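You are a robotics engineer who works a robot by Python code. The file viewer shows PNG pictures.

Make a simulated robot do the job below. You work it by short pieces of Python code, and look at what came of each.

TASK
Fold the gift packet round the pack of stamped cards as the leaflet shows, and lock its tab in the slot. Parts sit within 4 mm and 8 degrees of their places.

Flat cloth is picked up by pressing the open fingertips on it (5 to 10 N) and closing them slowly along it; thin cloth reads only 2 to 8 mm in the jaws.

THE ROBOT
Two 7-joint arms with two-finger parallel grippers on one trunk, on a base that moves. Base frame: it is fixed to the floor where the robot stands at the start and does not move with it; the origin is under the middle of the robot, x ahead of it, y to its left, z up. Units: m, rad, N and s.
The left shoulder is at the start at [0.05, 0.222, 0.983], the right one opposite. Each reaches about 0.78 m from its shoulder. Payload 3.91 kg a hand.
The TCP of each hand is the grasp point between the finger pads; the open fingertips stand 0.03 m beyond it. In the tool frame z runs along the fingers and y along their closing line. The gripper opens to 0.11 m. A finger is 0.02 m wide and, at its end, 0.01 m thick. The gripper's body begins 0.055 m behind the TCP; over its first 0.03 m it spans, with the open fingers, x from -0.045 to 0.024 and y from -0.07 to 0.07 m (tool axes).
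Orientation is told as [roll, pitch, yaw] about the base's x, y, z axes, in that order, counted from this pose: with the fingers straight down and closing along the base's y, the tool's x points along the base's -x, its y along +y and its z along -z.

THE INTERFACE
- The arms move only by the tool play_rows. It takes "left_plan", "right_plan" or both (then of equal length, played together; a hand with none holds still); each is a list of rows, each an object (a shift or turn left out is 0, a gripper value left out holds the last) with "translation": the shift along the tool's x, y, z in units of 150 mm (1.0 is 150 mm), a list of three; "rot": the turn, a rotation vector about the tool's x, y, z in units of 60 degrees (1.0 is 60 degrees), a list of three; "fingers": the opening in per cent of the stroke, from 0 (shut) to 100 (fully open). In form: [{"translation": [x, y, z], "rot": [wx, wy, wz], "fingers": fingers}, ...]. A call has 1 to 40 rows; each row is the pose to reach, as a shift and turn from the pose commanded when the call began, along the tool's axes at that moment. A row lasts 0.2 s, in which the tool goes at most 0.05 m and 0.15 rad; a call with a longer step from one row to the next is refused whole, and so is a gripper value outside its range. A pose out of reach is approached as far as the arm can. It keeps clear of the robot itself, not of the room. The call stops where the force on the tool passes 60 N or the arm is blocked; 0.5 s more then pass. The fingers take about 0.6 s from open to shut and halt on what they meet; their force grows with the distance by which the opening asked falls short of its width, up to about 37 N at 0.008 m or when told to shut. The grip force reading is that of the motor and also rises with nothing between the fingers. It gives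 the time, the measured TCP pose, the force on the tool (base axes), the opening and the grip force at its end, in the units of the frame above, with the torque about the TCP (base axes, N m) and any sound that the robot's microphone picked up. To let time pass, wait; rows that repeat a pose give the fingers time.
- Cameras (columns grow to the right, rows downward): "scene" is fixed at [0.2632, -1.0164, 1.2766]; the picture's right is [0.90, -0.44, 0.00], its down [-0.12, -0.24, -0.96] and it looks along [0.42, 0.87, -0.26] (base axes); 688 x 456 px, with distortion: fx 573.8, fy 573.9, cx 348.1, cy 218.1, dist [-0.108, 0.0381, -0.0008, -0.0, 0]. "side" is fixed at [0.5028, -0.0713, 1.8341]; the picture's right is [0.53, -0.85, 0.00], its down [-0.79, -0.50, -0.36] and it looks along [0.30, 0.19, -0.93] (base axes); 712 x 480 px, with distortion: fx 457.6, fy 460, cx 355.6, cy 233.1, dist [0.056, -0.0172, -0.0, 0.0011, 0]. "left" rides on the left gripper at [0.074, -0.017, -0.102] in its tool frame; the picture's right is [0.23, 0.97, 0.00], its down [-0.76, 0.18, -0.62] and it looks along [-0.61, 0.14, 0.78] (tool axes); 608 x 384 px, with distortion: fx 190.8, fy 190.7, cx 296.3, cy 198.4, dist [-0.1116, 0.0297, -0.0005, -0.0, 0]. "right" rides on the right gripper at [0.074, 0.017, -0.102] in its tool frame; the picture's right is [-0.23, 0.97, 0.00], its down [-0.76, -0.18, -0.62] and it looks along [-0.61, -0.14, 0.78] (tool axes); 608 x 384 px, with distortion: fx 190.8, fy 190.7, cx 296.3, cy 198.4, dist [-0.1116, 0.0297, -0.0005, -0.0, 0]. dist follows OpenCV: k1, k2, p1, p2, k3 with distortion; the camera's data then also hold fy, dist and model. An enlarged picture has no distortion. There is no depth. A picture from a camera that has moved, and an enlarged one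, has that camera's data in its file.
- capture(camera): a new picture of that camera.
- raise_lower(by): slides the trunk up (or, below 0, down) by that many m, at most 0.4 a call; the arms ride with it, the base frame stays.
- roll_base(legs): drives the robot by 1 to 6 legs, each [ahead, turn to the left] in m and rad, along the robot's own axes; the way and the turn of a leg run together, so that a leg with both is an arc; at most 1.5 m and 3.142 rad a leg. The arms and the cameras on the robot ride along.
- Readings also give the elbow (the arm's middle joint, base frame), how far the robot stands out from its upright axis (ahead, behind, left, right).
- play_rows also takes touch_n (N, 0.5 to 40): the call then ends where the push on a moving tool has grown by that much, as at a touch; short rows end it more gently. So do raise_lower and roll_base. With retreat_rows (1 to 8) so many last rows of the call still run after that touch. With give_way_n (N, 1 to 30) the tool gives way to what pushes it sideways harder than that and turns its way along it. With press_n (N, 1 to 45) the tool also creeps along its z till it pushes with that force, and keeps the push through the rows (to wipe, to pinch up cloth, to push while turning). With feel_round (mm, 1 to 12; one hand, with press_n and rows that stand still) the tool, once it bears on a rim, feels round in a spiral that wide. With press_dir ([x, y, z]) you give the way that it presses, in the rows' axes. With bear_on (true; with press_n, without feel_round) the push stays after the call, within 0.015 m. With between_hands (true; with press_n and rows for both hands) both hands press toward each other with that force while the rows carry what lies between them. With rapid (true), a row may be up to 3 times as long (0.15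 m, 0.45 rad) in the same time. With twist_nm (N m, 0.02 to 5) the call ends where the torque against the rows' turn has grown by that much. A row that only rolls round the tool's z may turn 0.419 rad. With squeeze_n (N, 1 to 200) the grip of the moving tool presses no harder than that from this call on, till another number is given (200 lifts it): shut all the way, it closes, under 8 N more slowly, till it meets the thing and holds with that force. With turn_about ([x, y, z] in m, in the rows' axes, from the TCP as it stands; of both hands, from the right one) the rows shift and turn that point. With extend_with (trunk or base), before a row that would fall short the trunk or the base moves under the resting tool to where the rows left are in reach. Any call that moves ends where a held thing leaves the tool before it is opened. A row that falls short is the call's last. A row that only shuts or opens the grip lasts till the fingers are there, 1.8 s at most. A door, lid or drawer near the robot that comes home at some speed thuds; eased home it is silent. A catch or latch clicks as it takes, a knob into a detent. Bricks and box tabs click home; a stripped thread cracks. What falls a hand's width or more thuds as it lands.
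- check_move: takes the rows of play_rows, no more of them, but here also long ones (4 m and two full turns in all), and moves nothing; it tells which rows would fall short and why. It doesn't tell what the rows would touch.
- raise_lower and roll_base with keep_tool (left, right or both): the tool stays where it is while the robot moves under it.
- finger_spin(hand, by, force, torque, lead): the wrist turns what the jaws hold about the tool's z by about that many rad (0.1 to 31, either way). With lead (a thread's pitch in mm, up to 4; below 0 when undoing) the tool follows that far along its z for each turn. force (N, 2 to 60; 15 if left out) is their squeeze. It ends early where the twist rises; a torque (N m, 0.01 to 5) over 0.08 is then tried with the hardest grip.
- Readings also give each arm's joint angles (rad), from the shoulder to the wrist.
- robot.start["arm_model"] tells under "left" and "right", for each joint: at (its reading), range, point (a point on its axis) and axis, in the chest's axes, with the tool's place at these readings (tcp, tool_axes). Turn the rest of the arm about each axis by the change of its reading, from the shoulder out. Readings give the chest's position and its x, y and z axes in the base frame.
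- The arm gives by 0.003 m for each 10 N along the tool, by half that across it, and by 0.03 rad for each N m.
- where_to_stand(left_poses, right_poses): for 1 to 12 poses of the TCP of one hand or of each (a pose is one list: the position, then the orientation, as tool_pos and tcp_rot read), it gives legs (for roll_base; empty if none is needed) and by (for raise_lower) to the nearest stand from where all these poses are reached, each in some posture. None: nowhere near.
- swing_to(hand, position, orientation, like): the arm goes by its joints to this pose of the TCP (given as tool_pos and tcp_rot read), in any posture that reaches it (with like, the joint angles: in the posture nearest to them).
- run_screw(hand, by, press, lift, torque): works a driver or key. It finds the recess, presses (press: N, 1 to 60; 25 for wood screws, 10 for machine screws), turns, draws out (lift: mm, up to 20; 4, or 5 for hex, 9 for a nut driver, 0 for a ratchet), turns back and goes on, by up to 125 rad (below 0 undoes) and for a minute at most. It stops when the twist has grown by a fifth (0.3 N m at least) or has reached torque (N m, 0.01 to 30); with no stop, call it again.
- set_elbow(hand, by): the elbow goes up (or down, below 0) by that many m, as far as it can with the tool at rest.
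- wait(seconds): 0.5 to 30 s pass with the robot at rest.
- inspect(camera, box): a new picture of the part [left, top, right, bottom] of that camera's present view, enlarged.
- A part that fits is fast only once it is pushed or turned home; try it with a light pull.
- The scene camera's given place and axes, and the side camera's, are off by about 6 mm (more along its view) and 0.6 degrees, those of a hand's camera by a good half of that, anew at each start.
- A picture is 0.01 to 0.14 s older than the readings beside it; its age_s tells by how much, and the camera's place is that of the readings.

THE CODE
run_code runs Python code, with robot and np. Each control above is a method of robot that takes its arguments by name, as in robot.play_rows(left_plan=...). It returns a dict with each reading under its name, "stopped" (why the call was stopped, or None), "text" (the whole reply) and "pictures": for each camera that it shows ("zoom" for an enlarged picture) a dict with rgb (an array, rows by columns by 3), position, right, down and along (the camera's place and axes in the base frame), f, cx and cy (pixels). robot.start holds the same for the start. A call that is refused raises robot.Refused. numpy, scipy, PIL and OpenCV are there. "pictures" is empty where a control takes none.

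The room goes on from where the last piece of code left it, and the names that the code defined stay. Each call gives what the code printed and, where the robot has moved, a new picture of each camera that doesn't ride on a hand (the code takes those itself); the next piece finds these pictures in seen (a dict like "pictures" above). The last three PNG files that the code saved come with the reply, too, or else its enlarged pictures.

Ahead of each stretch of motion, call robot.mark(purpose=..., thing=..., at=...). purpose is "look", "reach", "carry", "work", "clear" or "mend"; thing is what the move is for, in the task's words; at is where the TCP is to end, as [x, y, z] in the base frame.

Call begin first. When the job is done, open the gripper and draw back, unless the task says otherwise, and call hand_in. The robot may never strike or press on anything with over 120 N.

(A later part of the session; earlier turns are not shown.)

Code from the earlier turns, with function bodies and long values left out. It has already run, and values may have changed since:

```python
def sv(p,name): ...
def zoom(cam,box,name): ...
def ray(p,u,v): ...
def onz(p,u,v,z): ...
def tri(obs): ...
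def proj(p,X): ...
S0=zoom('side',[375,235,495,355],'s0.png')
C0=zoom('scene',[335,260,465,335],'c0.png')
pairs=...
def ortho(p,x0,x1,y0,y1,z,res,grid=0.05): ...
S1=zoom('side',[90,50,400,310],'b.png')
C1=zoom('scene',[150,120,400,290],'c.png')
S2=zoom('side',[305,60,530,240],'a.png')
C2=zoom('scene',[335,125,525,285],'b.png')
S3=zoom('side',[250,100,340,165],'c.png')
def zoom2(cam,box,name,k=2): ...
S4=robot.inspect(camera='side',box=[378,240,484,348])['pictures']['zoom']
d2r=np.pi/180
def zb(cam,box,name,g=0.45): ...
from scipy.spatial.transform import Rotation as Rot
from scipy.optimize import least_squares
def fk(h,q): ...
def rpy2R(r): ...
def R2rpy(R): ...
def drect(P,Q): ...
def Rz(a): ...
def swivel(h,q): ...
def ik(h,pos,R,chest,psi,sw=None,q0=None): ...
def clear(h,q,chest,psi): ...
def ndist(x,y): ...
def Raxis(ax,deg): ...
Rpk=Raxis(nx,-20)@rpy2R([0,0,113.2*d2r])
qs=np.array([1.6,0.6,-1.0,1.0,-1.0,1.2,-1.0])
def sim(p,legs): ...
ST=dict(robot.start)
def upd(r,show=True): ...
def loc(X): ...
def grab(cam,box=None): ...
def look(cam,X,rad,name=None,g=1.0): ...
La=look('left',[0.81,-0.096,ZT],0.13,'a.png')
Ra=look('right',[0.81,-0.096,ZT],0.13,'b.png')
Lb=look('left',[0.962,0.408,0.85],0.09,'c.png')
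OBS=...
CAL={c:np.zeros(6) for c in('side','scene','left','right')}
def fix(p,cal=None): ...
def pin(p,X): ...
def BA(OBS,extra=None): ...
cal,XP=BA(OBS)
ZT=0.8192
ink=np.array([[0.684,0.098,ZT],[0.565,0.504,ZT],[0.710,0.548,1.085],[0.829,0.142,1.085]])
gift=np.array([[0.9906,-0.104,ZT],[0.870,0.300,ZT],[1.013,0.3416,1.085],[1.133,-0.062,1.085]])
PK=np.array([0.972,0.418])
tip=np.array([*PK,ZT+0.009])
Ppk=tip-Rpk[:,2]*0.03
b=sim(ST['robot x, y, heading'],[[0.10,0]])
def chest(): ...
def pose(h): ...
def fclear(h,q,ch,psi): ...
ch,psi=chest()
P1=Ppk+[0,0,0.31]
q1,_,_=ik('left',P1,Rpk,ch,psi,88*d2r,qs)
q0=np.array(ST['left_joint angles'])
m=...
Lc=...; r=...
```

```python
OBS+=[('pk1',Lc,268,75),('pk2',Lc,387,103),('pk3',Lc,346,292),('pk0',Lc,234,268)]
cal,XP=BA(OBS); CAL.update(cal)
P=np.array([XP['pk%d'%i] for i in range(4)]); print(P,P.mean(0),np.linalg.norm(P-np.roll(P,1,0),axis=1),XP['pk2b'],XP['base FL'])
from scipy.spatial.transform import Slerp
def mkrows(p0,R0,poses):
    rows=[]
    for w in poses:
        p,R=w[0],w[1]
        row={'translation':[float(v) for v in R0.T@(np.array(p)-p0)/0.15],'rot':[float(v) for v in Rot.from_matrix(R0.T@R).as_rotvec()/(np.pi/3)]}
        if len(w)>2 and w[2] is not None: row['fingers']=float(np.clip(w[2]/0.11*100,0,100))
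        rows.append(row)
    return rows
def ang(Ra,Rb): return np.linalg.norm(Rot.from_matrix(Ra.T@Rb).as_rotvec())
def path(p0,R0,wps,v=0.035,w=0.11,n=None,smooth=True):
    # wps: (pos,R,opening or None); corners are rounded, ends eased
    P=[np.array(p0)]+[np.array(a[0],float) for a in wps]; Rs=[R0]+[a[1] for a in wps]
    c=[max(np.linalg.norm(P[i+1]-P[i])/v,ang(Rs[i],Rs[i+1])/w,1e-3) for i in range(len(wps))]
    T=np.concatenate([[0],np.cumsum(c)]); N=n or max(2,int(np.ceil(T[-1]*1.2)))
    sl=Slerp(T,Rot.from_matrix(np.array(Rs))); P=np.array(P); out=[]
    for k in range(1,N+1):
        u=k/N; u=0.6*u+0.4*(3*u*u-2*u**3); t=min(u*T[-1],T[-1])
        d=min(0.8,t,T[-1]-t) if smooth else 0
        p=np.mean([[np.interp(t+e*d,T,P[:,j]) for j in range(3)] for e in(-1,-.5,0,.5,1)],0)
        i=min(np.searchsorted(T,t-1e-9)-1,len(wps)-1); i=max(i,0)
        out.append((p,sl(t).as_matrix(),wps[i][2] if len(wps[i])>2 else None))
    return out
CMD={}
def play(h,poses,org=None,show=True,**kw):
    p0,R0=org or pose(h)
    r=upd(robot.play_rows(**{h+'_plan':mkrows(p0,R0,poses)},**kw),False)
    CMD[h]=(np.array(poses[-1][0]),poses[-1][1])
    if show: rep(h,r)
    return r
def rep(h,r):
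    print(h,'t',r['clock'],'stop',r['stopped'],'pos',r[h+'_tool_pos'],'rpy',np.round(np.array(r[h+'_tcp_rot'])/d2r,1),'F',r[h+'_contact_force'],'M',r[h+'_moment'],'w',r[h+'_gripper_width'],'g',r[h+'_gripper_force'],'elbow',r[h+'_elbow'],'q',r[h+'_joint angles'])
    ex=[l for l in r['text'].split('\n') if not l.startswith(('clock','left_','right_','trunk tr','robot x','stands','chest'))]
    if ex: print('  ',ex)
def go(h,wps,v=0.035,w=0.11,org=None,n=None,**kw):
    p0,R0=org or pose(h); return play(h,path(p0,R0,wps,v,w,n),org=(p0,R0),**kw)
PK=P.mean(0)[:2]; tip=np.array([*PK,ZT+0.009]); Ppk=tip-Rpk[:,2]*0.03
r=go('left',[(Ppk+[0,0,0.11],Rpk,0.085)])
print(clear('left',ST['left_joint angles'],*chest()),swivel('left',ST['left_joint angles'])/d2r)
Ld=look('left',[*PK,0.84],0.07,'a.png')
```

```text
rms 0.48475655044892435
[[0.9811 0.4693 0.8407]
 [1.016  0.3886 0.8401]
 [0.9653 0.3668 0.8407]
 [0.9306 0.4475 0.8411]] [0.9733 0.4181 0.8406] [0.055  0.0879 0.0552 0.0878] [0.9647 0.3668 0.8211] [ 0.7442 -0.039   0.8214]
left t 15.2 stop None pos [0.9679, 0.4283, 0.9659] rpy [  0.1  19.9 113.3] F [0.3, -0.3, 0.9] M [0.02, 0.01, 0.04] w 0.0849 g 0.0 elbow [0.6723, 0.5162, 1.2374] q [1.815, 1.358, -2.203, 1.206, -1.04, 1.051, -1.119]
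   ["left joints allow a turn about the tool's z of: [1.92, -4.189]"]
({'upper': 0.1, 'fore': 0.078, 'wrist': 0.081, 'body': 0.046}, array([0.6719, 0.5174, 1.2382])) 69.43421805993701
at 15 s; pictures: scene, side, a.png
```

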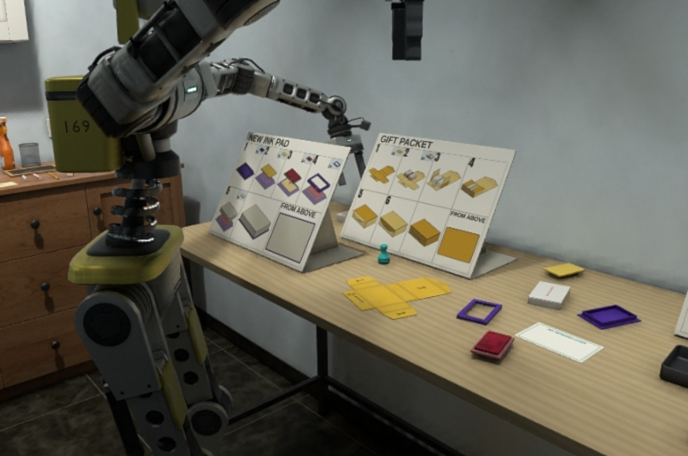

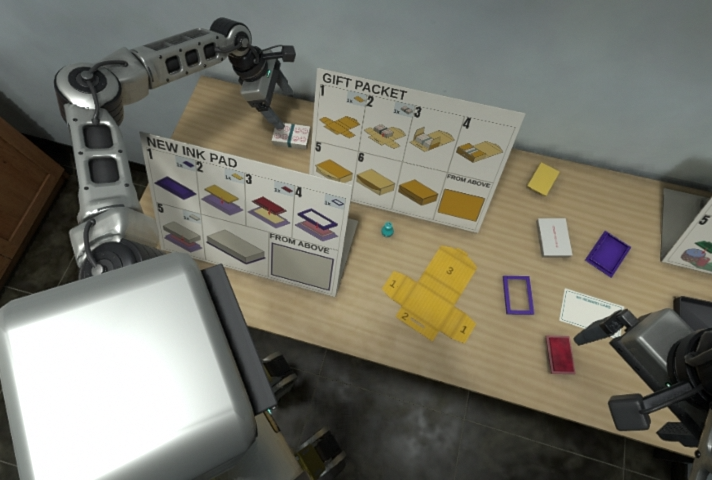

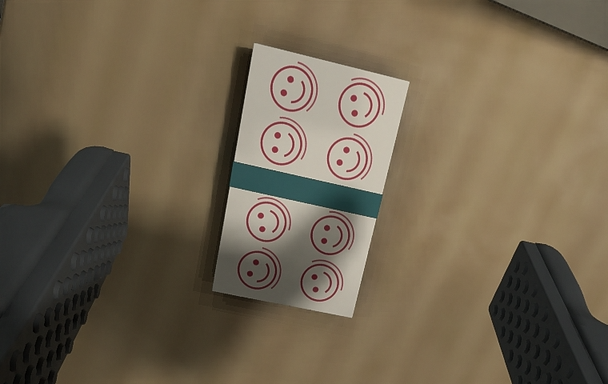

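```python
OBS+=[('pk1',Ld,253.5,43),('pk2',Ld,409.5,82),('pk3',Ld,352,317.5),('pk0',Ld,213,291)]
cal,XP=BA(OBS); CAL.update(cal)
P=np.array([XP['pk%d'%i] for i in range(4)]); print(P.mean(0),np.linalg.norm(P-np.roll(P,1,0),axis=1),XP['pk2b'],XP['base FL'])
PK=P.mean(0)[:2]; ZT=0.8205; tip=np.array([*PK,ZT+0.008]); Ppk=tip-Rpk[:,2]*0.03
r=go('left',[(Ppk+[0,0,0.035],Rpk,0.075)],v=0.025)
c=clear('left',ST['left_joint angles'],*chest()); sw=swivel('left',ST['left_joint angles']); print(c,sw/d2r)
q,_,_=ik('left',Ppk,Rpk,*chest(),sw-4*d2r,ST['left_joint angles']); c2=clear('left',q,*chest()); print(c2)
if c2[0]['fore']>0.018:
    r=go('left',[(Ppk,Rpk,0.075)],v=0.015,touch_n=6)
    print(clear('left',ST['left_joint angles'],*chest()))
    if not r['stopped']:
        r=play('left',[(Ppk,Rpk,0.0)],squeeze_n=15)
Le=look('left',[*PK,0.84],0.06,'a.png',0.7)
```

```text
rms 0.5211067370457179
[0.9731 0.4175 0.8411] [0.0548 0.0879 0.0552 0.0878] [0.9645 0.3662 0.822 ] [ 0.7444 -0.0391  0.8219]
left t 16.4 stop None pos [0.9709, 0.4257, 0.8915] rpy [  0.   19.9 113.3] F [0.0, 0.0, 0.3] M [-0.02, -0.01, 0.02] w 0.075 g 0.0 elbow [0.6947, 0.4945, 1.214] q [1.545, 1.248, -2.18, 1.075, -0.848, 0.876, -1.272]
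   ["left joints allow a turn about the tool's z of: [1.745, -4.363]"]
({'upper': 0.074, 'fore': 0.047, 'wrist': 0.08, 'body': 0.057}, array([0.6962, 0.4962, 1.2164])) 57.80824858975646
({'upper': 0.055, 'fore': 0.029, 'wrist': 0.088, 'body': 0.071}, array([0.7046, 0.4855, 1.1972]))
left t 18.2 stop None pos [0.9685, 0.4265, 0.8558] rpy [  0.   19.9 113.3] F [0.1, -0.5, -0.2] M [0.01, -0.02, -0.03] w 0.075 g 0.0 elbow [0.7047, 0.4848, 1.1961] q [1.401, 1.187, -2.142, 0.988, -0.747, 0.82, -1.361]
   ["left joints allow a turn about the tool's z of: [1.745, -4.538]"]
({'upper': 0.056, 'fore': 0.03, 'wrist': 0.085, 'body': 0.069}, array([0.7061, 0.4841, 1.1986]))
left t 19.4 stop None pos [0.9691, 0.4265, 0.8576] rpy [  0.1  20.  113. ] F [-0.5, 0.0, 0.6] M [0.02, 0.01, -0.04] w 0.055 g 0.8 elbow [0.7047, 0.4848, 1.1961] q [1.403, 1.189, -2.14, 0.986, -0.749, 0.829, -1.368]
   ["left joints allow a turn about the tool's z of: [1.745, -4.538]"]
at 19 s; pictures: scene, side, a.png
```

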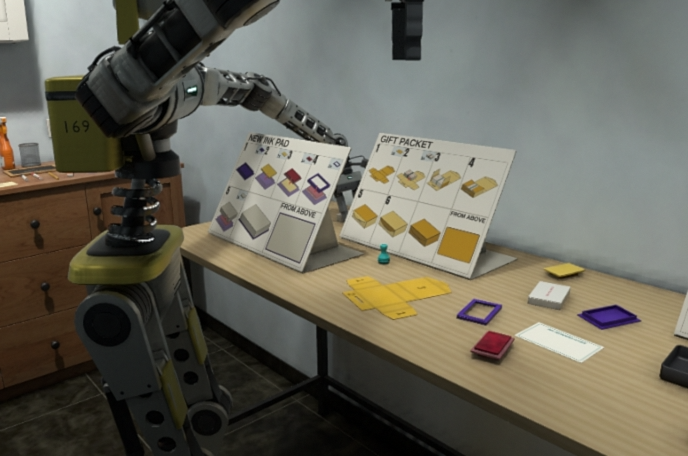

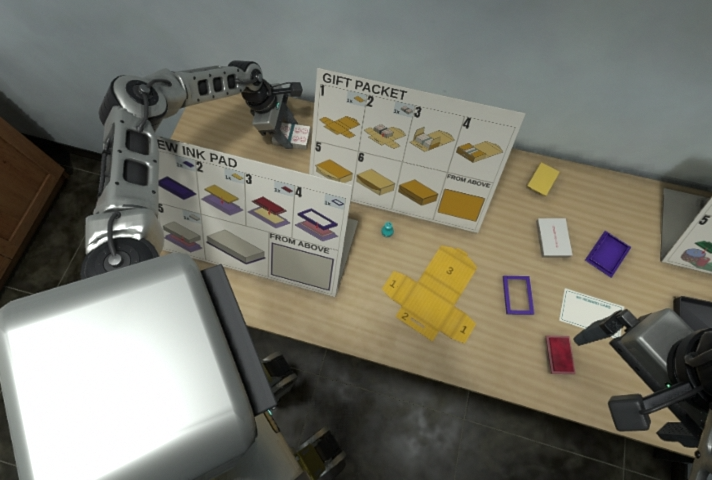

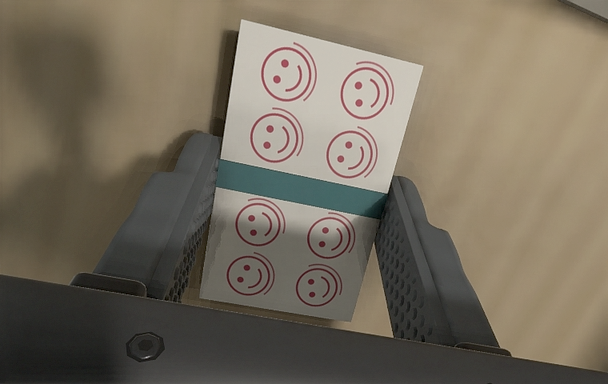

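```python
pg,Rg=pose('left')
top=np.array([onz(fix(Le),*uv,0.8411) for uv in [(201,297),(241.5,20),(423,65),(351.5,321)]]); print(top.mean(0),np.linalg.norm(top-np.roll(top,1,0),axis=1))
e=top[1]-top[0]+top[2]-top[3]; pyaw=np.arctan2(e[1],e[0])+np.pi/2; print(pyaw/d2r)
PKt=Rg.T@(np.array([*top.mean(0)[:2],ZT])-pg); PKR=Rg.T@Rz(pyaw)
O=np.mean([XP[k] for k in('base FL','base FR','base BL','base BR')],0); e=XP['lid L']+XP['lid R']-XP['F left']-XP['F right']; YAW=np.arctan2(e[1],e[0]); print(O,YAW/d2r)
robot.mark(purpose='carry',thing='pack of stamped cards',at=[float(O[0]),float(O[1]+0.01),0.858])
r=play('left',[(pg,Rg,0.0)]+path(pg,Rg,[(pg+[0,0,0.32],Rg,0.0)],v=0.04))
def W(x,y,z): return np.array([O[0],O[1],ZT])+Rz(YAW)@np.array([x,y,z])/1000
def HR(yaw,lx=0,ly=0):
    # yaw in the packet frame; lx: wrist leans to +x (away), ly: wrist leans to +y (left); degrees
    v=np.array([-ly,lx,0.])
    return Rz(YAW)@Rot.from_rotvec(v*d2r).as_matrix()@rpy2R([0,0,yaw*d2r])
def TP(tip,R): return np.array(tip)-R[:,2]*0.03
tests={'place':('left',W(0,0,8),HR(90,0,20)),'Lw0':('left',W(0,63,0),HR(90)),'Lw1':('left',W(0,58,10),HR(90,0,-45)),'Rw0':('left',W(0,-63,0),HR(90)),'Rw1':('left',W(0,-58,11),HR(90,0,52)),
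'Fw0':('left',W(-58,0,0),HR(0)),'Fw1':('left',W(-50,0,18),HR(0,40)),'Fw0r':('right',W(-58,0,0),HR(0)),'Fw1r':('right',W(-50,0,18),HR(0,40)),'tab':('right',W(155,0,0),HR(180)),'tab1':('right',W(150,0,5),HR(180,-55)),'lid1':('right',W(70,0,50),HR(180,-60)),
'pushL':('left',W(0,90,10),HR(90,-25,25)),'pushR':('right',W(0,-90,10),HR(-90,-25,-25)),'front':('right',W(-45,0,10),HR(180,-55))}
for b in [(0.42,-0.13,0),(0.44,-0.16,8)]:
  ch=np.array([b[0],b[1],1.23]); print(b,ndist(b[0],b[1]))
  for k,(h,t,R) in tests.items():
    q0=np.array([1.2,0.7,-1.3,1.5,-1.0,1.2,-0.5 if k[:2]!='Fw' else -2.3])
    q,e1,e2=ik(h,TP(t,R),R,ch,b[2]*d2r,65*d2r,q0); c=clear(h,q,ch,b[2]*d2r)
    print('  ',k,'%.3f %.3f'%(e1,e2),q.round(2),min(c[0].values()),min(c[0],key=c[0].get),c[1].round(2))
```

```text
[0.9735 0.4163 0.8411] [0.0545 0.0873 0.0546 0.0877]
23.457272046976506
[ 0.7758 -0.089   0.8219] -2.1276795086615916
left t 22.1 stop None pos [0.968, 0.4267, 1.1775] rpy [  0.1  20.  113. ] F [0.4, -0.4, -1.2] M [0.0, 0.02, 0.0] w 0.0544 g 12.7 elbow [0.6674, 0.519, 1.2745] q [2.157, 1.34, -1.887, 1.157, -1.267, 1.656, -0.93]
   ["left joints allow a turn about the tool's z of: [2.094, -3.84]"]
(0.42, -0.13, 0) -0.20172
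   place 0.000 0.000 [ 1.54  0.47 -2.23  1.87 -1.76  0.59 -0.16] 0.039 fore [0.74 0.21 1.21]
   Lw0 0.000 0.000 [ 1.55  0.43 -2.23  1.87 -1.81  0.95 -0.09] 0.045 fore [0.75 0.2  1.21]
   Lw1 0.000 0.000 [ 1.4  -0.13 -2.25  1.37 -1.65  1.68 -0.01] 0.091 upper [0.76 0.04 1.17]
   Rw0 0.000 0.000 [ 1.53  0.03 -2.19  1.62 -1.65  0.96  0.02] 0.089 upper [0.77 0.08 1.21]
   Rw1 0.000 0.000 [ 1.35  0.55 -2.22  1.72 -0.22  0.18 -1.88] -0.002 fore [0.72 0.23 1.16]
   Fw0 0.000 0.000 [ 1.56  0.21 -2.26  1.96 -1.89  0.95 -1.32] 0.079 fore [0.76 0.14 1.21]
   Fw1 0.000 0.000 [ 1.43  0.14 -2.17  1.29 -0.9   1.33 -2.28] 0.049 fore [0.76 0.12 1.18]
   Fw0r 0.000 0.000 [ 1.55 -0.07 -2.21  1.73 -1.72  0.95 -1.24] 0.128 body [ 0.77 -0.32  1.21]
   Fw1r 0.000 0.000 [ 1.39 -0.1  -2.17  1.07 -0.77  1.32 -2.21] 0.135 body [ 0.76 -0.31  1.17]
   tab 0.000 0.000 [ 1.39 -0.17 -2.12  0.74 -1.29  1.09  0.93] 0.047 body [ 0.75 -0.28  1.17]
   tab1 0.010 0.580 [ 0.08 -0.04 -0.46  1.53 -2.86  0.57  0.05] 0.127 body [ 0.51 -0.33  0.94]
   lid1 0.000 0.000 [ 1.41 -0.2  -2.36  1.73 -2.72  1.62  2.45] 0.126 body [ 0.75 -0.28  1.17]
   pushL 0.000 0.001 [ 1.3   0.97 -2.17  2.15 -2.86  0.59  0.27] 0.011 wrist [0.64 0.33 1.17]
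   pushR 0.000 0.009 [ 1.12  0.71 -1.96  2.14 -2.86  0.9   0.39] 0.245 body [ 0.68 -0.53  1.12]
   front 0.000 0.000 [ 1.28 -0.4  -2.47  1.81 -2.6   1.77  2.68] 0.123 body [ 0.72 -0.22  1.14]
(0.44, -0.16, 8) -0.19136
   place 0.000 0.000 [ 1.54  0.41 -2.23  1.86 -1.7   0.6  -0.3 ] 0.047 fore [0.72 0.21 1.21]
   Lw0 0.000 0.000 [ 1.55  0.37 -2.23  1.86 -1.81  0.95 -0.18] 0.053 fore [0.73 0.2  1.21]
   Lw1 0.000 0.000 [ 1.4  -0.19 -2.27  1.41 -1.7   1.68 -0.04] 0.097 upper [0.75 0.04 1.17]
   Rw0 0.000 0.000 [ 1.54 -0.03 -2.19  1.64 -1.67  0.96 -0.03] 0.095 upper [0.76 0.08 1.21]
   Rw1 0.000 0.000 [ 1.36  0.48 -2.24  1.7  -0.29  0.26 -1.86] 0.005 fore [0.7  0.23 1.16]
   Fw0 0.000 0.000 [ 1.56  0.17 -2.26  1.98 -1.9   0.95 -1.4 ] 0.087 fore [0.75 0.14 1.21]
   Fw1 0.000 0.000 [ 1.43  0.06 -2.18  1.29 -0.92  1.36 -2.32] 0.058 fore [0.75 0.11 1.18]
   Fw0r 0.000 0.000 [ 1.55 -0.05 -2.22  1.8  -1.76  0.95 -1.04] 0.128 body [ 0.81 -0.3   1.21]
   Fw1r 0.000 0.000 [ 1.42  0.01 -2.18  1.25 -0.76  1.18 -2.08] 0.135 body [ 0.81 -0.32  1.17]
   tab 0.000 0.000 [ 1.45 -0.   -2.12  1.02 -1.38  1.04  1.18] 0.047 body [ 0.81 -0.31  1.18]
   tab1 0.000 0.000 [ 1.34 -0.09 -2.33  1.49 -2.7   1.41  2.36] 0.115 body [ 0.8  -0.29  1.15]
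   lid1 0.000 0.000 [ 1.41 -0.22 -2.37  1.76 -2.61  1.72  2.56] 0.126 body [ 0.79 -0.26  1.17]
   pushL 0.000 0.000 [ 1.43  0.87 -2.3   2.12 -2.84  0.48  0.26] 0.011 wrist [0.63 0.31 1.19]
   pushR 0.002 0.071 [ 0.78  0.79 -1.64  2.23 -2.86  1.09  0.25] 0.238 body [ 0.7  -0.55  1.07]
   front 0.000 0.000 [ 1.22 -0.4  -2.43  1.77 -2.52  1.87  2.73] 0.123 body [ 0.75 -0.21  1.12]
at 22 s; pictures: scene, side
```

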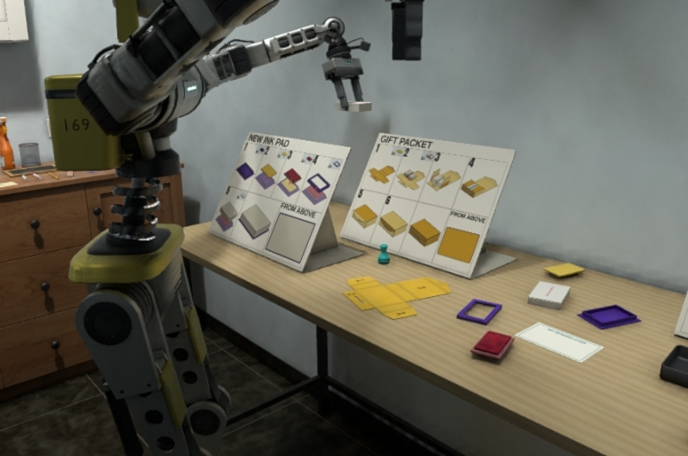

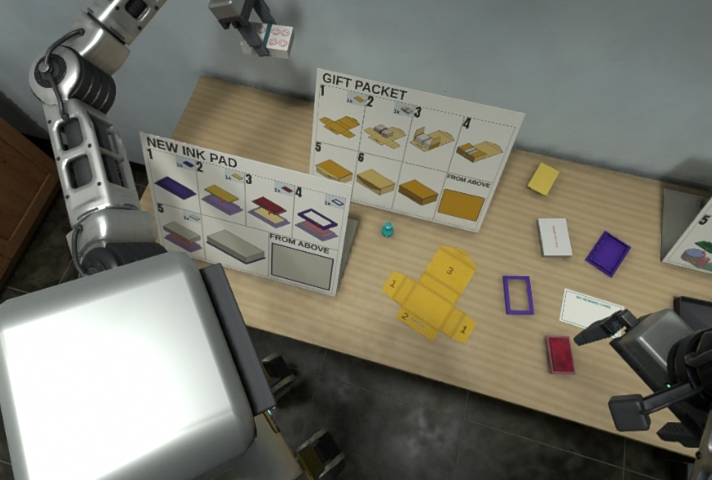

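```python
tests={'place':('left',W(0,0,8),HR(90,0,20)),'Lw0':('left',W(0,63,0),HR(90)),'Lw1':('left',W(0,58,10),HR(90,0,-45)),'Rw0':('left',W(0,-63,0),HR(90)),'Rw1':('left',W(0,-58,11),HR(90,0,42)),
'Fw1':('left',W(-50,0,18),HR(0,40)),'tab':('right',W(155,0,0),HR(180)),'tabL':('left',W(155,0,0),HR(180)),'tab1':('right',W(150,0,5),HR(180,-55)),'lid1':('right',W(70,0,50),HR(180,-60)),
'pushL':('left',W(0,85,15),HR(90,-25,15)),'pushR':('right',W(0,-85,15),HR(-90,-25,-15)),'front':('right',W(-45,0,10),HR(180,-50))}
for b in [(0.40,-0.16,8,1.23),(0.40,-0.20,12,1.23),(0.43,-0.22,14,1.23),(0.37,-0.14,4,1.23),(0.40,-0.18,10,1.12)]:
  ch=np.array([b[0],b[1],b[3]]); print(b,round(ndist(b[0],b[1]),3))
  for k,(h,t,R) in tests.items():
    q0=np.array([1.2,0.4,-1.8,1.5,-1.5,1.2,(-0.2 if k[:2]!='Fw' else -2.3) if k[:3] not in('tab','lid','fro') else 1.8])
    q,e1,e2=ik(h,TP(t,R),R,ch,b[2]*d2r,70*d2r,q0); c=clear(h,q,ch,b[2]*d2r)
    print('  ',k,'%.3f %.3f'%(e1,e2),q.round(2),min(c[0].values()),min(c[0],key=c[0].get),c[1].round(2))
```

```text
(0.4, -0.16, 8, 1.23) -0.23
   place 0.000 0.000 [ 1.47  0.41 -2.11  1.7  -1.56  0.69 -0.51] 0.056 fore [0.68 0.21 1.19]
   Lw0 0.000 0.000 [ 1.48  0.38 -2.11  1.7  -1.75  1.02 -0.35] 0.063 fore [0.68 0.2  1.19]
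   Lw1 0.000 0.000 [ 1.34 -0.17 -2.18  1.25 -1.8   1.73 -0.2 ] 0.113 upper [0.71 0.04 1.15]
   Rw0 0.000 0.000 [ 1.47 -0.01 -2.11  1.49 -1.64  1.03 -0.2 ] 0.105 upper [0.71 0.09 1.19]
   Rw1 0.000 0.000 [ 1.37  0.41 -2.12  1.61 -1.    0.39 -1.11] 0.035 fore [0.67 0.21 1.16]
   Fw1 0.000 0.000 [ 1.35  0.02 -2.08  1.06 -0.98  1.51 -2.4 ] 0.077 fore [0.71 0.1  1.16]
   tab 0.000 0.000 [ 1.36 -0.07 -2.03  0.72 -1.37  1.13  0.97] 0.047 body [ 0.76 -0.29  1.16]
   tabL 0.000 0.000 [ 1.35 -0.15 -2.03  0.63 -1.35  1.14  0.6 ] 0.034 body [0.71 0.05 1.16]
   tab1 0.000 0.000 [ 1.29 -0.02 -2.23  1.37 -2.76  1.32  2.22] 0.115 body [ 0.76 -0.31  1.13]
   lid1 0.000 0.000 [ 1.37 -0.1  -2.28  1.68 -2.73  1.66  2.4 ] 0.126 body [ 0.76 -0.29  1.16]
   pushL 0.000 0.000 [ 1.44  0.73 -2.2   2.05 -2.59  0.71  0.11] 0.041 wrist [0.62 0.28 1.19]
   pushR 0.000 0.000 [ 1.46  0.45 -2.28  2.13 -2.7   1.06  0.78] 0.24 body [ 0.77 -0.45  1.19]
   front 0.000 0.000 [ 1.34 -0.32 -2.39  1.79 -2.49  1.69  2.66] 0.124 body [ 0.73 -0.23  1.15]
(0.4, -0.2, 12, 1.23) -0.241
   place 0.000 0.000 [ 1.47  0.43 -2.1   1.66 -1.48  0.72 -0.69] 0.066 fore [0.65 0.19 1.19]
   Lw0 0.000 0.000 [ 1.48  0.4  -2.1   1.66 -1.73  1.02 -0.49] 0.074 fore [0.65 0.18 1.19]
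   Lw1 0.000 0.000 [ 1.34 -0.12 -2.18  1.29 -1.87  1.72 -0.25] 0.126 upper [0.69 0.03 1.15]
   Rw0 0.000 0.000 [ 1.47  0.03 -2.11  1.51 -1.65  1.03 -0.29] 0.122 upper [0.69 0.08 1.19]
   Rw1 0.000 0.000 [ 1.37  0.43 -2.11  1.56 -0.88  0.48 -1.29] 0.045 fore [0.64 0.19 1.16]
   Fw1 0.000 0.000 [ 1.35  0.02 -2.07  1.03 -1.03  1.55 -2.48] 0.093 fore [0.69 0.08 1.16]
   tab 0.000 0.000 [ 1.35 -0.11 -2.03  0.64 -1.35  1.14  1.  ] 0.047 body [ 0.76 -0.3   1.16]
   tabL 0.000 0.000 [ 1.33 -0.17 -2.03  0.55 -1.33  1.15  0.48] 0.034 body [0.69 0.02 1.15]
   tab1 0.000 0.000 [ 1.28 -0.07 -2.22  1.29 -2.7   1.34  2.23] 0.115 body [ 0.76 -0.31  1.13]
   lid1 0.000 0.000 [ 1.36 -0.15 -2.26  1.59 -2.66  1.66  2.41] 0.126 body [ 0.76 -0.29  1.16]
   pushL 0.000 0.000 [ 1.44  0.78 -2.17  1.99 -2.47  0.62 -0.11] 0.041 wrist [0.58 0.27 1.19]
   pushR 0.000 0.000 [ 1.47  0.36 -2.27  2.09 -2.65  1.11  0.87] 0.24 body [ 0.79 -0.44  1.19]
   front 0.000 0.000 [ 1.33 -0.36 -2.36  1.68 -2.41  1.67  2.65] 0.124 body [ 0.73 -0.24  1.15]
(0.43, -0.22, 14, 1.23) -0.218
   place 0.000 0.000 [ 1.47  0.49 -2.12  1.76 -1.55  0.71 -0.66] 0.064 fore [0.65 0.19 1.19]
   Lw0 0.000 0.000 [ 1.49  0.46 -2.12  1.77 -1.79  1.01 -0.46] 0.072 fore [0.66 0.19 1.2 ]
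   Lw1 0.000 0.000 [ 1.36 -0.08 -2.2   1.44 -1.89  1.72 -0.17] 0.112 upper [0.71 0.04 1.16]
   Rw0 0.000 0.000 [ 1.48  0.07 -2.13  1.64 -1.72  1.02 -0.22] 0.111 upper [0.71 0.08 1.19]
   Rw1 0.000 0.000 [ 1.37  0.49 -2.12  1.66 -0.95  0.46 -1.27] 0.044 fore [0.65 0.19 1.17]
   Fw1 0.000 0.000 [ 1.37  0.09 -2.09  1.2  -1.05  1.5  -2.43] 0.083 fore [0.7  0.09 1.16]
   tab 0.000 0.000 [ 1.38 -0.05 -2.03  0.85 -1.41  1.11  1.18] 0.047 body [ 0.81 -0.32  1.17]
   tabL 0.000 0.000 [ 1.38 -0.04 -2.03  0.85 -1.41  1.11  0.62] 0.034 body [0.71 0.05 1.17]
   tab1 0.000 0.000 [ 1.28 -0.12 -2.24  1.33 -2.66  1.42  2.29] 0.115 body [ 0.79 -0.31  1.13]
   lid1 0.000 0.000 [ 1.36 -0.23 -2.28  1.59 -2.58  1.72  2.47] 0.126 body [ 0.78 -0.28  1.16]
   pushL 0.000 0.000 [ 1.43  0.85 -2.18  2.06 -2.51  0.62 -0.14] 0.041 wrist [0.57 0.26 1.19]
   pushR 0.000 0.000 [ 1.47  0.26 -2.3   2.13 -2.65  1.2   1.02] 0.24 body [ 0.83 -0.41  1.19]
   front 0.000 0.000 [ 1.25 -0.4  -2.32  1.63 -2.42  1.76  2.64] 0.124 body [ 0.74 -0.24  1.13]
(0.37, -0.14, 4, 1.23) -0.252
   place 0.000 0.000 [ 1.46  0.41 -2.09  1.62 -1.51  0.7  -0.54] 0.057 fore [0.67 0.21 1.19]
   Lw0 0.000 0.000 [ 1.48  0.38 -2.09  1.62 -1.7   1.02 -0.38] 0.064 fore [0.68 0.2  1.19]
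   Lw1 0.000 0.000 [ 1.32 -0.17 -2.16  1.11 -1.79  1.73 -0.27] 0.125 upper [0.69 0.04 1.15]
   Rw0 0.000 0.000 [ 1.46 -0.01 -2.09  1.38 -1.59  1.04 -0.26] 0.114 upper [0.7  0.09 1.19]
   Rw1 0.000 0.000 [ 1.37  0.41 -2.1   1.53 -0.94  0.4  -1.13] 0.036 fore [0.67 0.21 1.16]
   Fw1 0.000 0.000 [ 1.33 -0.   -2.06  0.91 -0.96  1.55 -2.45] 0.085 fore [0.69 0.09 1.15]
   tab 0.001 0.022 [ 1.23 -0.33 -1.84  0.14 -1.46  1.21  0.6 ] 0.051 body [ 0.68 -0.23  1.13]
   tabL 0.000 0.003 [ 1.23 -0.31 -1.79  0.14 -1.51  1.23  0.37] 0.034 body [ 0.67 -0.01  1.13]
   tab1 0.000 0.000 [ 1.27 -0.04 -2.2   1.26 -2.79  1.19  2.14] 0.115 body [ 0.71 -0.31  1.13]
   lid1 0.000 0.000 [ 1.36 -0.06 -2.26  1.63 -2.8   1.55  2.31] 0.126 body [ 0.72 -0.3   1.16]
   pushL 0.000 0.000 [ 1.45  0.72 -2.18  2.   -2.56  0.71  0.14] 0.041 wrist [0.62 0.28 1.19]
   pushR 0.000 0.000 [ 1.46  0.48 -2.22  2.03 -2.64  0.95  0.6 ] 0.24 body [ 0.71 -0.46  1.19]
   front 0.000 0.000 [ 1.35 -0.24 -2.37  1.78 -2.59  1.62  2.55] 0.124 body [ 0.7  -0.26  1.15]
(0.4, -0.18, 10, 1.12) -0.235
   place 0.000 0.000 [ 1.71  0.5  -2.03  1.86 -1.36  0.86 -0.57] 0.052 fore [0.65 0.22 1.15]
   Lw0 0.000 0.000 [ 1.72  0.47 -2.02  1.86 -1.54  1.17 -0.43] 0.059 fore [0.66 0.21 1.15]
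   Lw1 0.000 0.000 [ 1.58 -0.06 -2.03  1.53 -1.7   1.89 -0.2 ] 0.079 upper [0.71 0.06 1.11]
   Rw0 0.000 0.000 [ 1.69  0.09 -1.96  1.68 -1.49  1.18 -0.23] 0.086 upper [0.7  0.11 1.15]
   Rw1 0.000 0.000 [ 1.63  0.52 -2.07  1.82 -0.98  0.53 -0.96] 0.03 fore [0.65 0.22 1.13]
   Fw1 0.000 0.000 [ 1.58  0.12 -1.99  1.3  -0.89  1.63 -2.3 ] 0.056 fore [0.7  0.12 1.12]
   tab 0.000 0.000 [ 1.59  0.03 -1.95  0.96 -1.33  1.28  1.1 ] 0.047 body [ 0.78 -0.33  1.12]
   tabL 0.000 0.000 [ 1.58 -0.03 -1.95  0.9  -1.32  1.29  0.68] 0.034 body [0.71 0.07 1.12]
   tab1 0.000 0.000 [ 1.52  0.05 -2.09  1.63 -2.58  1.47  2.13] 0.115 body [ 0.78 -0.34  1.1 ]
   lid1 0.000 0.000 [ 1.6  -0.05 -2.08  1.89 -2.53  1.77  2.31] 0.126 body [ 0.77 -0.31  1.12]
   pushL 0.000 0.000 [ 1.78  0.84 -2.17  2.23 -2.18  0.76 -0.13] 0.041 wrist [0.58 0.29 1.15]
   pushR 0.000 0.000 [ 1.73  0.49 -2.12  2.33 -2.35  1.17  0.72] 0.24 body [ 0.77 -0.47  1.15]
   front 0.000 0.000 [ 1.59 -0.27 -2.12  2.   -2.27  1.81  2.6 ] 0.124 body [ 0.75 -0.25  1.12]
at 22 s; pictures: none, as the robot has not moved
```

```python
goal=np.array([0.42,-0.21,13*d2r]); b0=np.array(ST['robot x, y, heading'])
s=least_squares(lambda v:list(sim(b0,[[-0.08,v[0]],[v[1],0],[0.07,v[2]]])-goal),[-0.8,0.3,1.3]).x
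legs=[[-0.08,float(s[0])],[float(s[1]),0.0],[0.07,float(s[2])]]; print(legs)
worst=-1; b=b0
for a,t in legs:
    for k in range(20):
        b=sim(b,[[a/20,t/20]])
        for c in ([0.06,0.18],[-0.14,0.18],[0.06,-0.18]):
            X=b[:2]+Rz(b[2])[:2,:2]@c; worst=max(worst,ndist(*X))
print('hip to table edge',-worst)
Rpl=Rz(YAW)@PKR.T; Ppl=W(0,0,1)-Rpl@PKt; print(Ppl,R2rpy(Rpl)/d2r)
rel=Rz(goal[2]).T@(Ppl-[goal[0],goal[1],0]); Pc=Rz(b0[2])@rel+[b0[0],b0[1],0]; Pc[2]=1.18; Rc=Rz(b0[2]-goal[2])@Rpl
p0,R0_=pose('left'); rows=mkrows(p0,R0_,path(p0,R0_,[(Pc,Rc,0.0)],v=0.042))
print(len(rows),robot.check_move(left_plan=rows)['text'])
```

```text
[[-0.08, -1.0032698810718979], [0.3353398996684629, 0.0], [0.07, 1.6211626838311608]]
hip to table edge 0.02890503218041056
[ 0.7762 -0.0779  0.8586] [ 0.1146 19.9962 87.4023]
15 every row is in reach
at 22 s; pictures: scene, side
```

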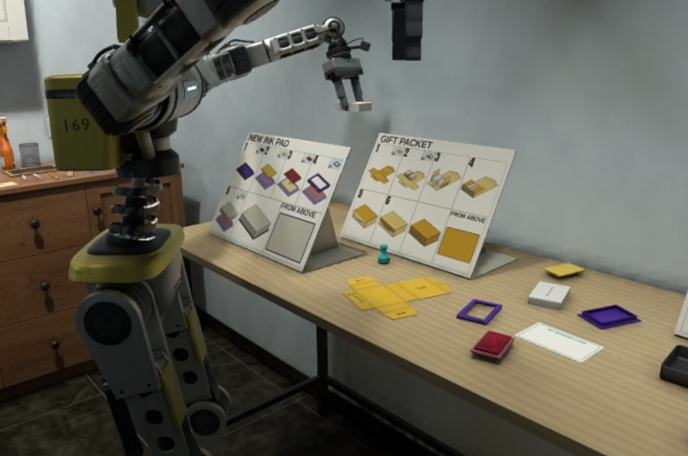

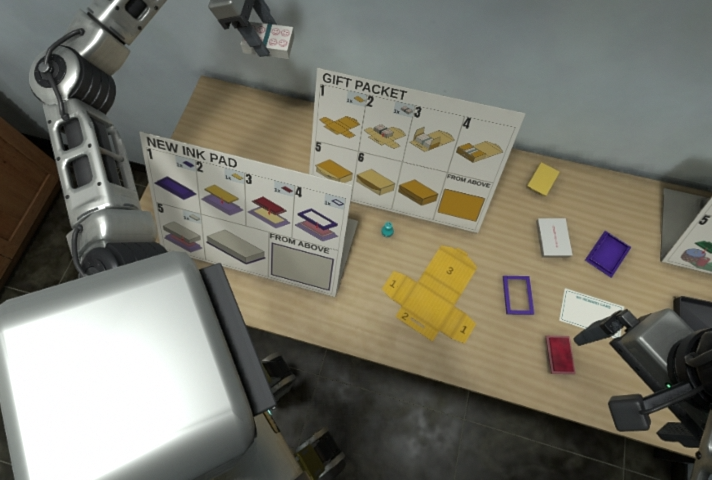

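```python
s=least_squares(lambda v:list(sim(b0,[[-0.13,v[0]],[v[1],0],[0.12,v[2]]])-goal),[-0.8,0.3,1.3]).x
legs=[[-0.13,float(s[0])],[float(s[1]),0.0],[0.12,float(s[2])]]; print(legs)
worst=-1; b=b0
for a,t in legs:
    for k in range(20):
        b=sim(b,[[a/20,t/20]])
        for c in ([0.06,0.18],[-0.14,0.18],[0.06,-0.18]):
            X=b[:2]+Rz(b[2])[:2,:2]@c; worst=max(worst,ndist(*X))
print('hip to table edge',-worst)
r=go('left',[(Pc,Rc,0.0)],v=0.042)
if not r['stopped'] and worst<-0.035:
    r=upd(robot.roll_base(legs=legs))
    sv(robot.capture(camera='left')['pictures']['left'],'a.png')
```

```text
[[-0.13, -1.0311960694061595], [0.3464774686462427, 0.0], [0.12, 1.6490888721654222]]
hip to table edge 0.03566929986511633
left t 25.6 stop None pos [0.7238, -0.0034, 1.181] rpy [-0.2 19.9 51.7] F [-0.5, -0.6, -1.2] M [0.01, -0.01, 0.01] w 0.0544 g 13.0 elbow [0.7546, 0.3385, 1.3562] q [2.089, 0.592, -1.763, 1.852, -0.925, 1.279, -0.667]
   ["left joints allow a turn about the tool's z of: [2.443, -4.363]"]
clock: 34.5
left_tool_pos: [0.7771, -0.0831, 1.1804]
left_tcp_rot: [-0.005, 0.349, 1.507]
left_contact_force: [0.3, 1.2, -1.2]
left_moment: [-0.01, -0.02, 0.03]
left_gripper_width: 0.0544
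left_gripper_force: 12.8
left_joint angles: [2.086, 0.595, -1.761, 1.855, -0.927, 1.278, -0.665]
left_elbow: [0.6072, 0.2135, 1.3539]
right_tool_pos: [0.9248, -0.3489, 1.3077]
right_tcp_rot: [-0.001, 0.001, 0.214]
right_contact_force: [0.0, -0.9, -0.9]
right_moment: [-0.03, -0.02, 0.02]
right_gripper_width: 0.1098
right_gripper_force: 0.0
right_joint angles: [2.162, 0.675, -1.602, 1.288, -1.199, 2.016, -2.45]
right_elbow: [0.7517, -0.5421, 1.3676]
trunk travel left (down, up): [-0.473, 0.01]
robot x, y, heading: [0.418, -0.2087, 0.214]
stands out: [0.511, 0.293, 0.435, 0.455]
chest position: [0.4188, -0.2085, 1.2305]
chest axes: [[0.9768, 0.214, 0.0001], [-0.214, 0.9768, 0.0001], [-0.0001, -0.0001, 1.0]]
at 34 s; pictures: scene, side, a.png
```

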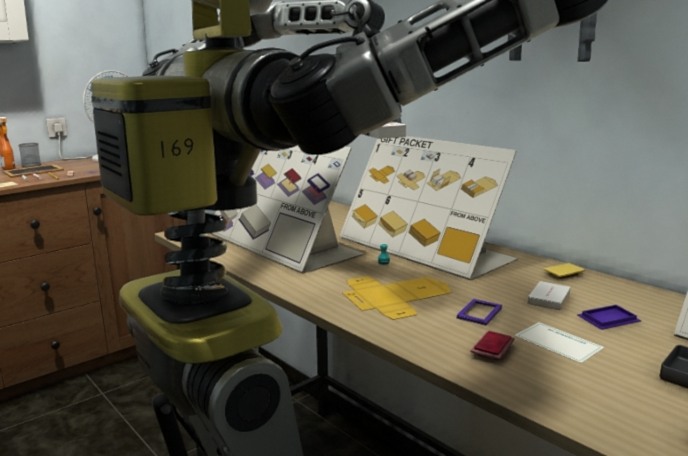

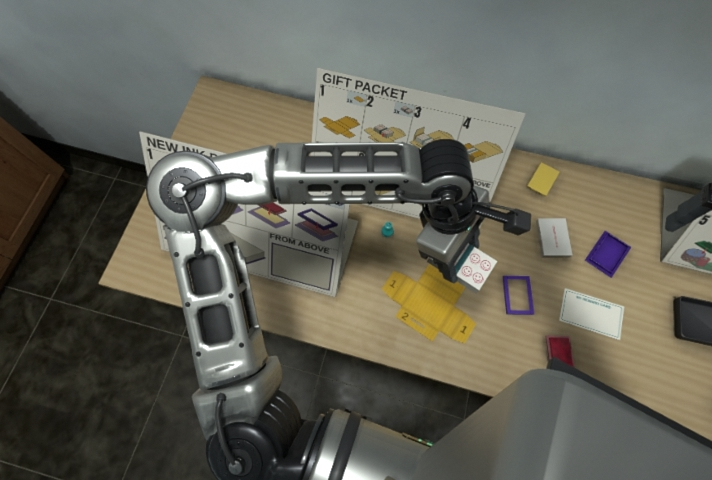

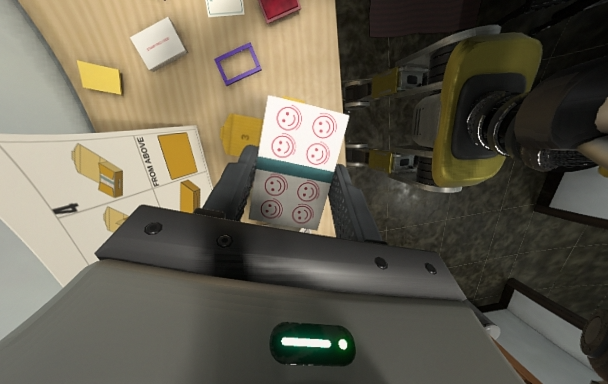

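```python
robot.mark(purpose='carry',thing='pack of stamped cards',at=[float(v) for v in Ppl])
r=go('left',[(Ppl+[0,0,0.03],Rpl,0.0)],v=0.04)
print(clear('left',ST['left_joint angles'],*chest()),swivel('left',ST['left_joint angles'])/d2r)
Lf=look('left',W(20,0,0),0.14,'a.png'); Lg=look('left',W(0,0,50),0.07,'b.png')
```

```text
left t 36.8 stop None pos [0.7771, -0.0771, 0.8895] rpy [ 0.1 20.  87.4] F [-0.6, 0.7, -0.2] M [0.03, -0.01, 0.03] w 0.0544 g 12.9 elbow [0.655, 0.2026, 1.2173] q [1.564, 0.501, -2.121, 1.805, -1.484, 0.738, -0.637]
   ["left joints allow a turn about the tool's z of: [2.269, -3.84]"]
({'upper': 0.139, 'fore': 0.075, 'wrist': 0.103, 'body': 0.123}, array([0.6572, 0.2007, 1.2173])) 68.8539194479414
at 37 s; pictures: scene, side, a.png, b.png
```

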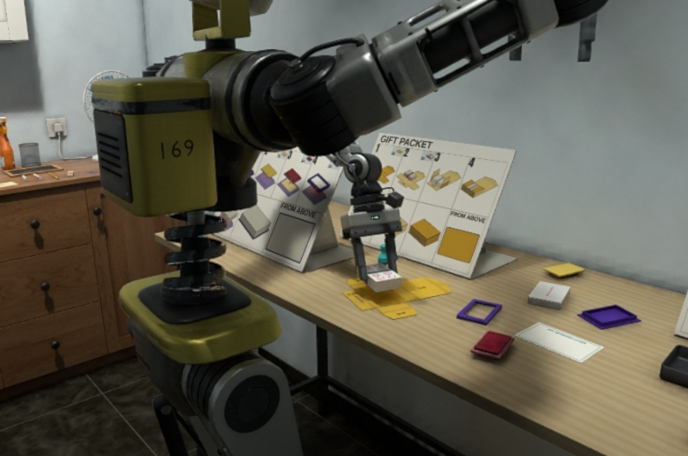

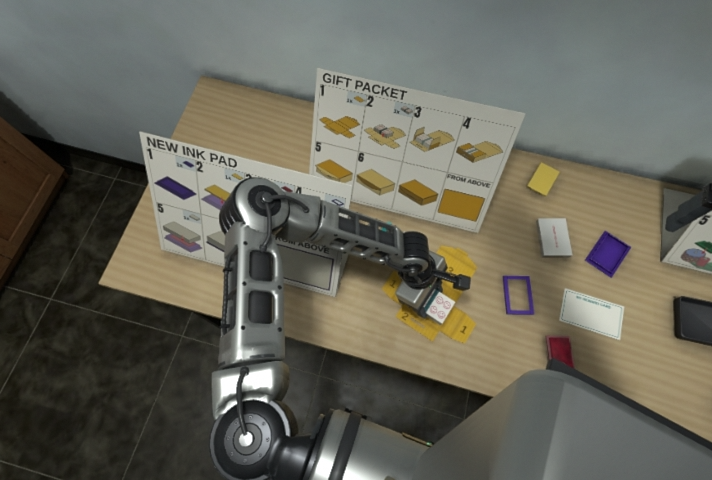

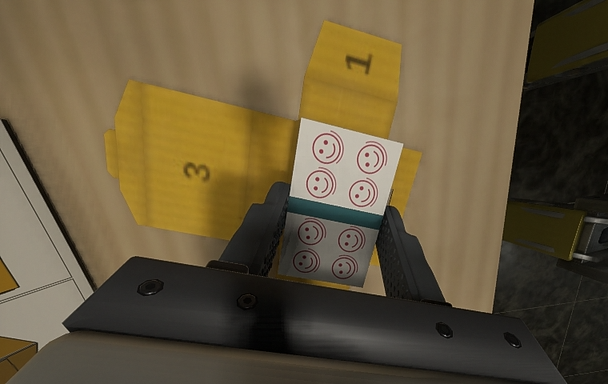

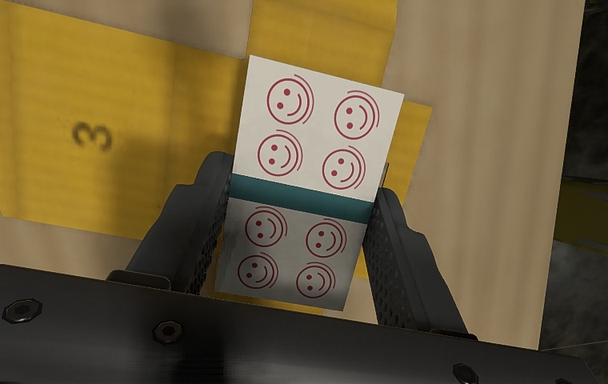

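```python
def Linv(X): return (Rz(YAW).T@(np.array(X)-[O[0],O[1],ZT]))*1000
for k,uv in {'R far':(325,20),'R near':(403,45),'lid R':(130,80),'lid L':(131,224),'F right':(422,151)}.items(): print(k,Linv(onz(fix(Lf),*uv,0.8219)),Linv(XP[k]))
p,R=pose('left'); zt=(p+R@PKt)[2]+0.0206
c=np.array([Linv(onz(fix(Lg),*uv,zt)) for uv in [(249,55),(405,93.5),(343,311),(215,290)]]); print(c,c.mean(0),Linv(p+R@PKt))
Ch=look('scene',W(0,0,25),0.06,'a.png'); Sh=look('side',W(0,0,25),0.09,'b.png')
```

```text
R far [  25.788  -106.0279    1.4   ] [  25.5582 -106.498     1.2691]
R near [ -26.0093 -105.7474    1.4   ] [ -25.602  -106.5897    1.36  ]
lid R [139.791  -46.7581   1.4   ] [138.7152 -47.5939   1.3859]
lid L [145.1075  49.3132   1.4   ] [139.0045  48.4301   1.4184]
F right [-59.6589 -47.7435   1.4   ] [-60.8911 -47.527    1.3759]
[[ 26.9937 -41.808   52.5001]
 [-28.2005 -42.0091  52.5001]
 [-27.7295  45.8793  52.5001]
 [ 26.9252  45.4354  52.5001]] [-0.5028  1.8744 52.5001] [ 0.8559  0.7877 31.9001]
at 37 s; pictures: a.png, b.png
```

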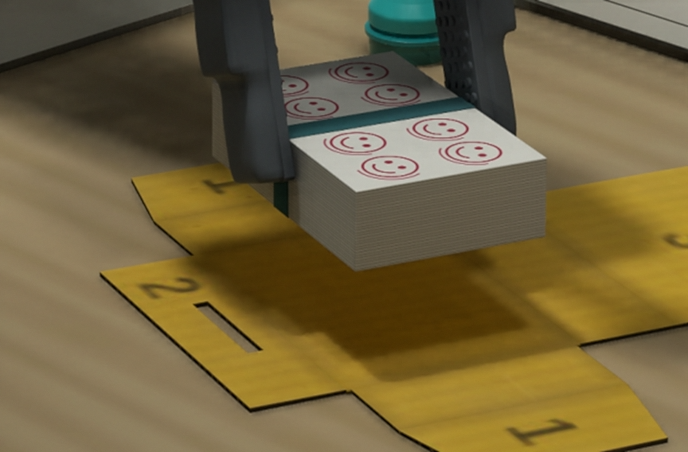

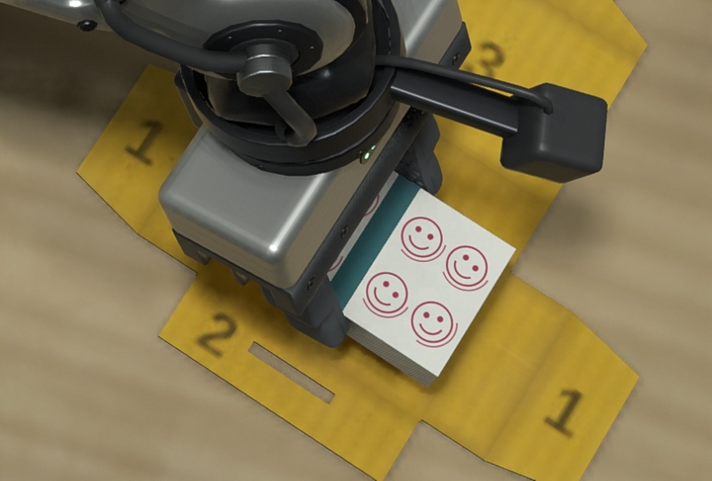

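```python
OBS+=[('R far',Lf,325,20),('R near',Lf,403,45),('lid R',Lf,130,80),('F right',Lf,422,151),('F right',Lg,432.5,107),
('hFR',Lg,405,93.5),('hFR',Ch,357,192),('hFR',Sh,438,377),('hBR',Lg,249,55),('hBR',Ch,546,158),('hBR',Sh,516,248),('hBL',Lg,215,290),('hBL',Ch,390,51),('hFRb',Ch,356,271),('hFRb',Sh,428,388)]
ph,Rh=pose('left')
def ex1(cal,X): return [(Rh[:,1]@((X['hFR']+X['hBR'])/2-ph))/0.0003,(X['hFR'][2]-X['hBR'][2])/0.0003]
cal,XP=BA(OBS,ex1); CAL.update(cal)
for c in CAL: print(c,CAL[c][:3]*1000,CAL[c][3:]/d2r)
O=np.mean([XP[k] for k in('base FL','base FR','base BL','base BR')],0); e=XP['lid L']+XP['lid R']-XP['F left']-XP['F right']; YAW=np.arctan2(e[1],e[0]); print(O,YAW/d2r)
for k in list(pairs)+['hFR','hBR','hBL','hFRb']: print(k,Linv(XP[k]))
cen=Linv((XP['hFR']+XP['hBL'])/2); print(cen,Linv(ph))
```

```text
rms 0.5535125836478505
side [-1.0691 -2.5185  2.9474] [0.2045 0.0172 0.1009]
scene [-1.6691 -1.6235 -3.9674] [-0.3584 -0.3274  0.3703]
left [ 0.7795 -0.9142  5.677 ] [-0.5113 -0.1122 -0.2981]
right [-0.3037 -2.0016  2.1332] [ 0.1587 -0.0652 -0.2479]
[ 0.777  -0.0892  0.8191] -2.070755818314579
L far [ 25.2705 106.9949  -1.2995]
L near [-25.7659 107.2819  -1.3294]
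F left [-60.7172  48.4192  -1.6217]
F right [-60.9951 -47.4917  -1.3675]
R near [ -25.8086 -106.5937   -1.3705]
R far [  25.4682 -106.5116   -1.4922]
base FR [-33.0264 -48.6439  -1.4129]
base BR [ 33.0326 -48.7325  -1.2641]
base BL [33.2205 48.6261 -1.386 ]
base FL [-33.2267  48.7504  -1.3735]
lid R [139.0008 -47.4634  -1.4165]
lid L [139.228   48.3909  -1.3545]
hFR [-28.8566 -42.317   49.7347]
hBR [ 26.1238 -42.0553  49.7214]
hBL [25.6914 45.7523 49.8409]
hFRb [-28.9955 -42.49    28.3013]
[-1.5826  1.7176 49.7878] [-0.384  12.1169 69.    ]
at 37 s; pictures: none, as the robot has not moved
```

```python
d=Rz(YAW)@np.array([1.6,-1.7,0])/1000
r=go('left',[(ph+d+[0,0,-0.022],Rh,0.0)],v=0.015,n=3)
p1=CMD['left'][0]
r=play('left',[(p1+[0,0,-0.001*k],Rh,0.0) for k in range(1,14)],org=CMD['left'],touch_n=2.5)
print((pose('left')[0]-ph)*1000)
Ci=look('scene',W(0,0,10),0.06,'a.png'); Li=look('left',W(20,0,0),0.11,'b.png')
```

```text
left t 37.6 stop None pos [0.777, -0.0795, 0.8658] rpy [ 0.1 20.  87.4] F [0.2, -0.3, -0.2] M [-0.04, -0.03, -0.01] w 0.0544 g 13.0 elbow [0.6633, 0.1953, 1.2104] q [1.534, 0.463, -2.166, 1.756, -1.487, 0.682, -0.649]
   ["left joints allow a turn about the tool's z of: [2.269, -3.84]"]
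left t 40.3 stop stopped in row 11 (left hand): the force on the tool changed by as much as was asked; the commanded pose now lies on the row's line, as far along as the tool got pos [0.7763, -0.0792, 0.8585] rpy [ 0.1 20.  87.4] F [-0.7, 0.3, 0.4] M [0.01, 0.03, 0.01] w 0.0544 g 13.4 elbow [0.662, 0.1914, 1.2024] q [1.513, 0.454, -2.169, 1.737, -1.496, 0.672, -0.653]
   ["left joints allow a turn about the tool's z of: [2.269, -3.84]", "stopped in row 11 (left hand): the force on the tool changed by as much as was asked; the commanded pose now lies on the row's line, as far along as the tool got"]
[ -0.8  -2.1 -31. ]
at 40 s; pictures: scene, side, a.png, b.png
```

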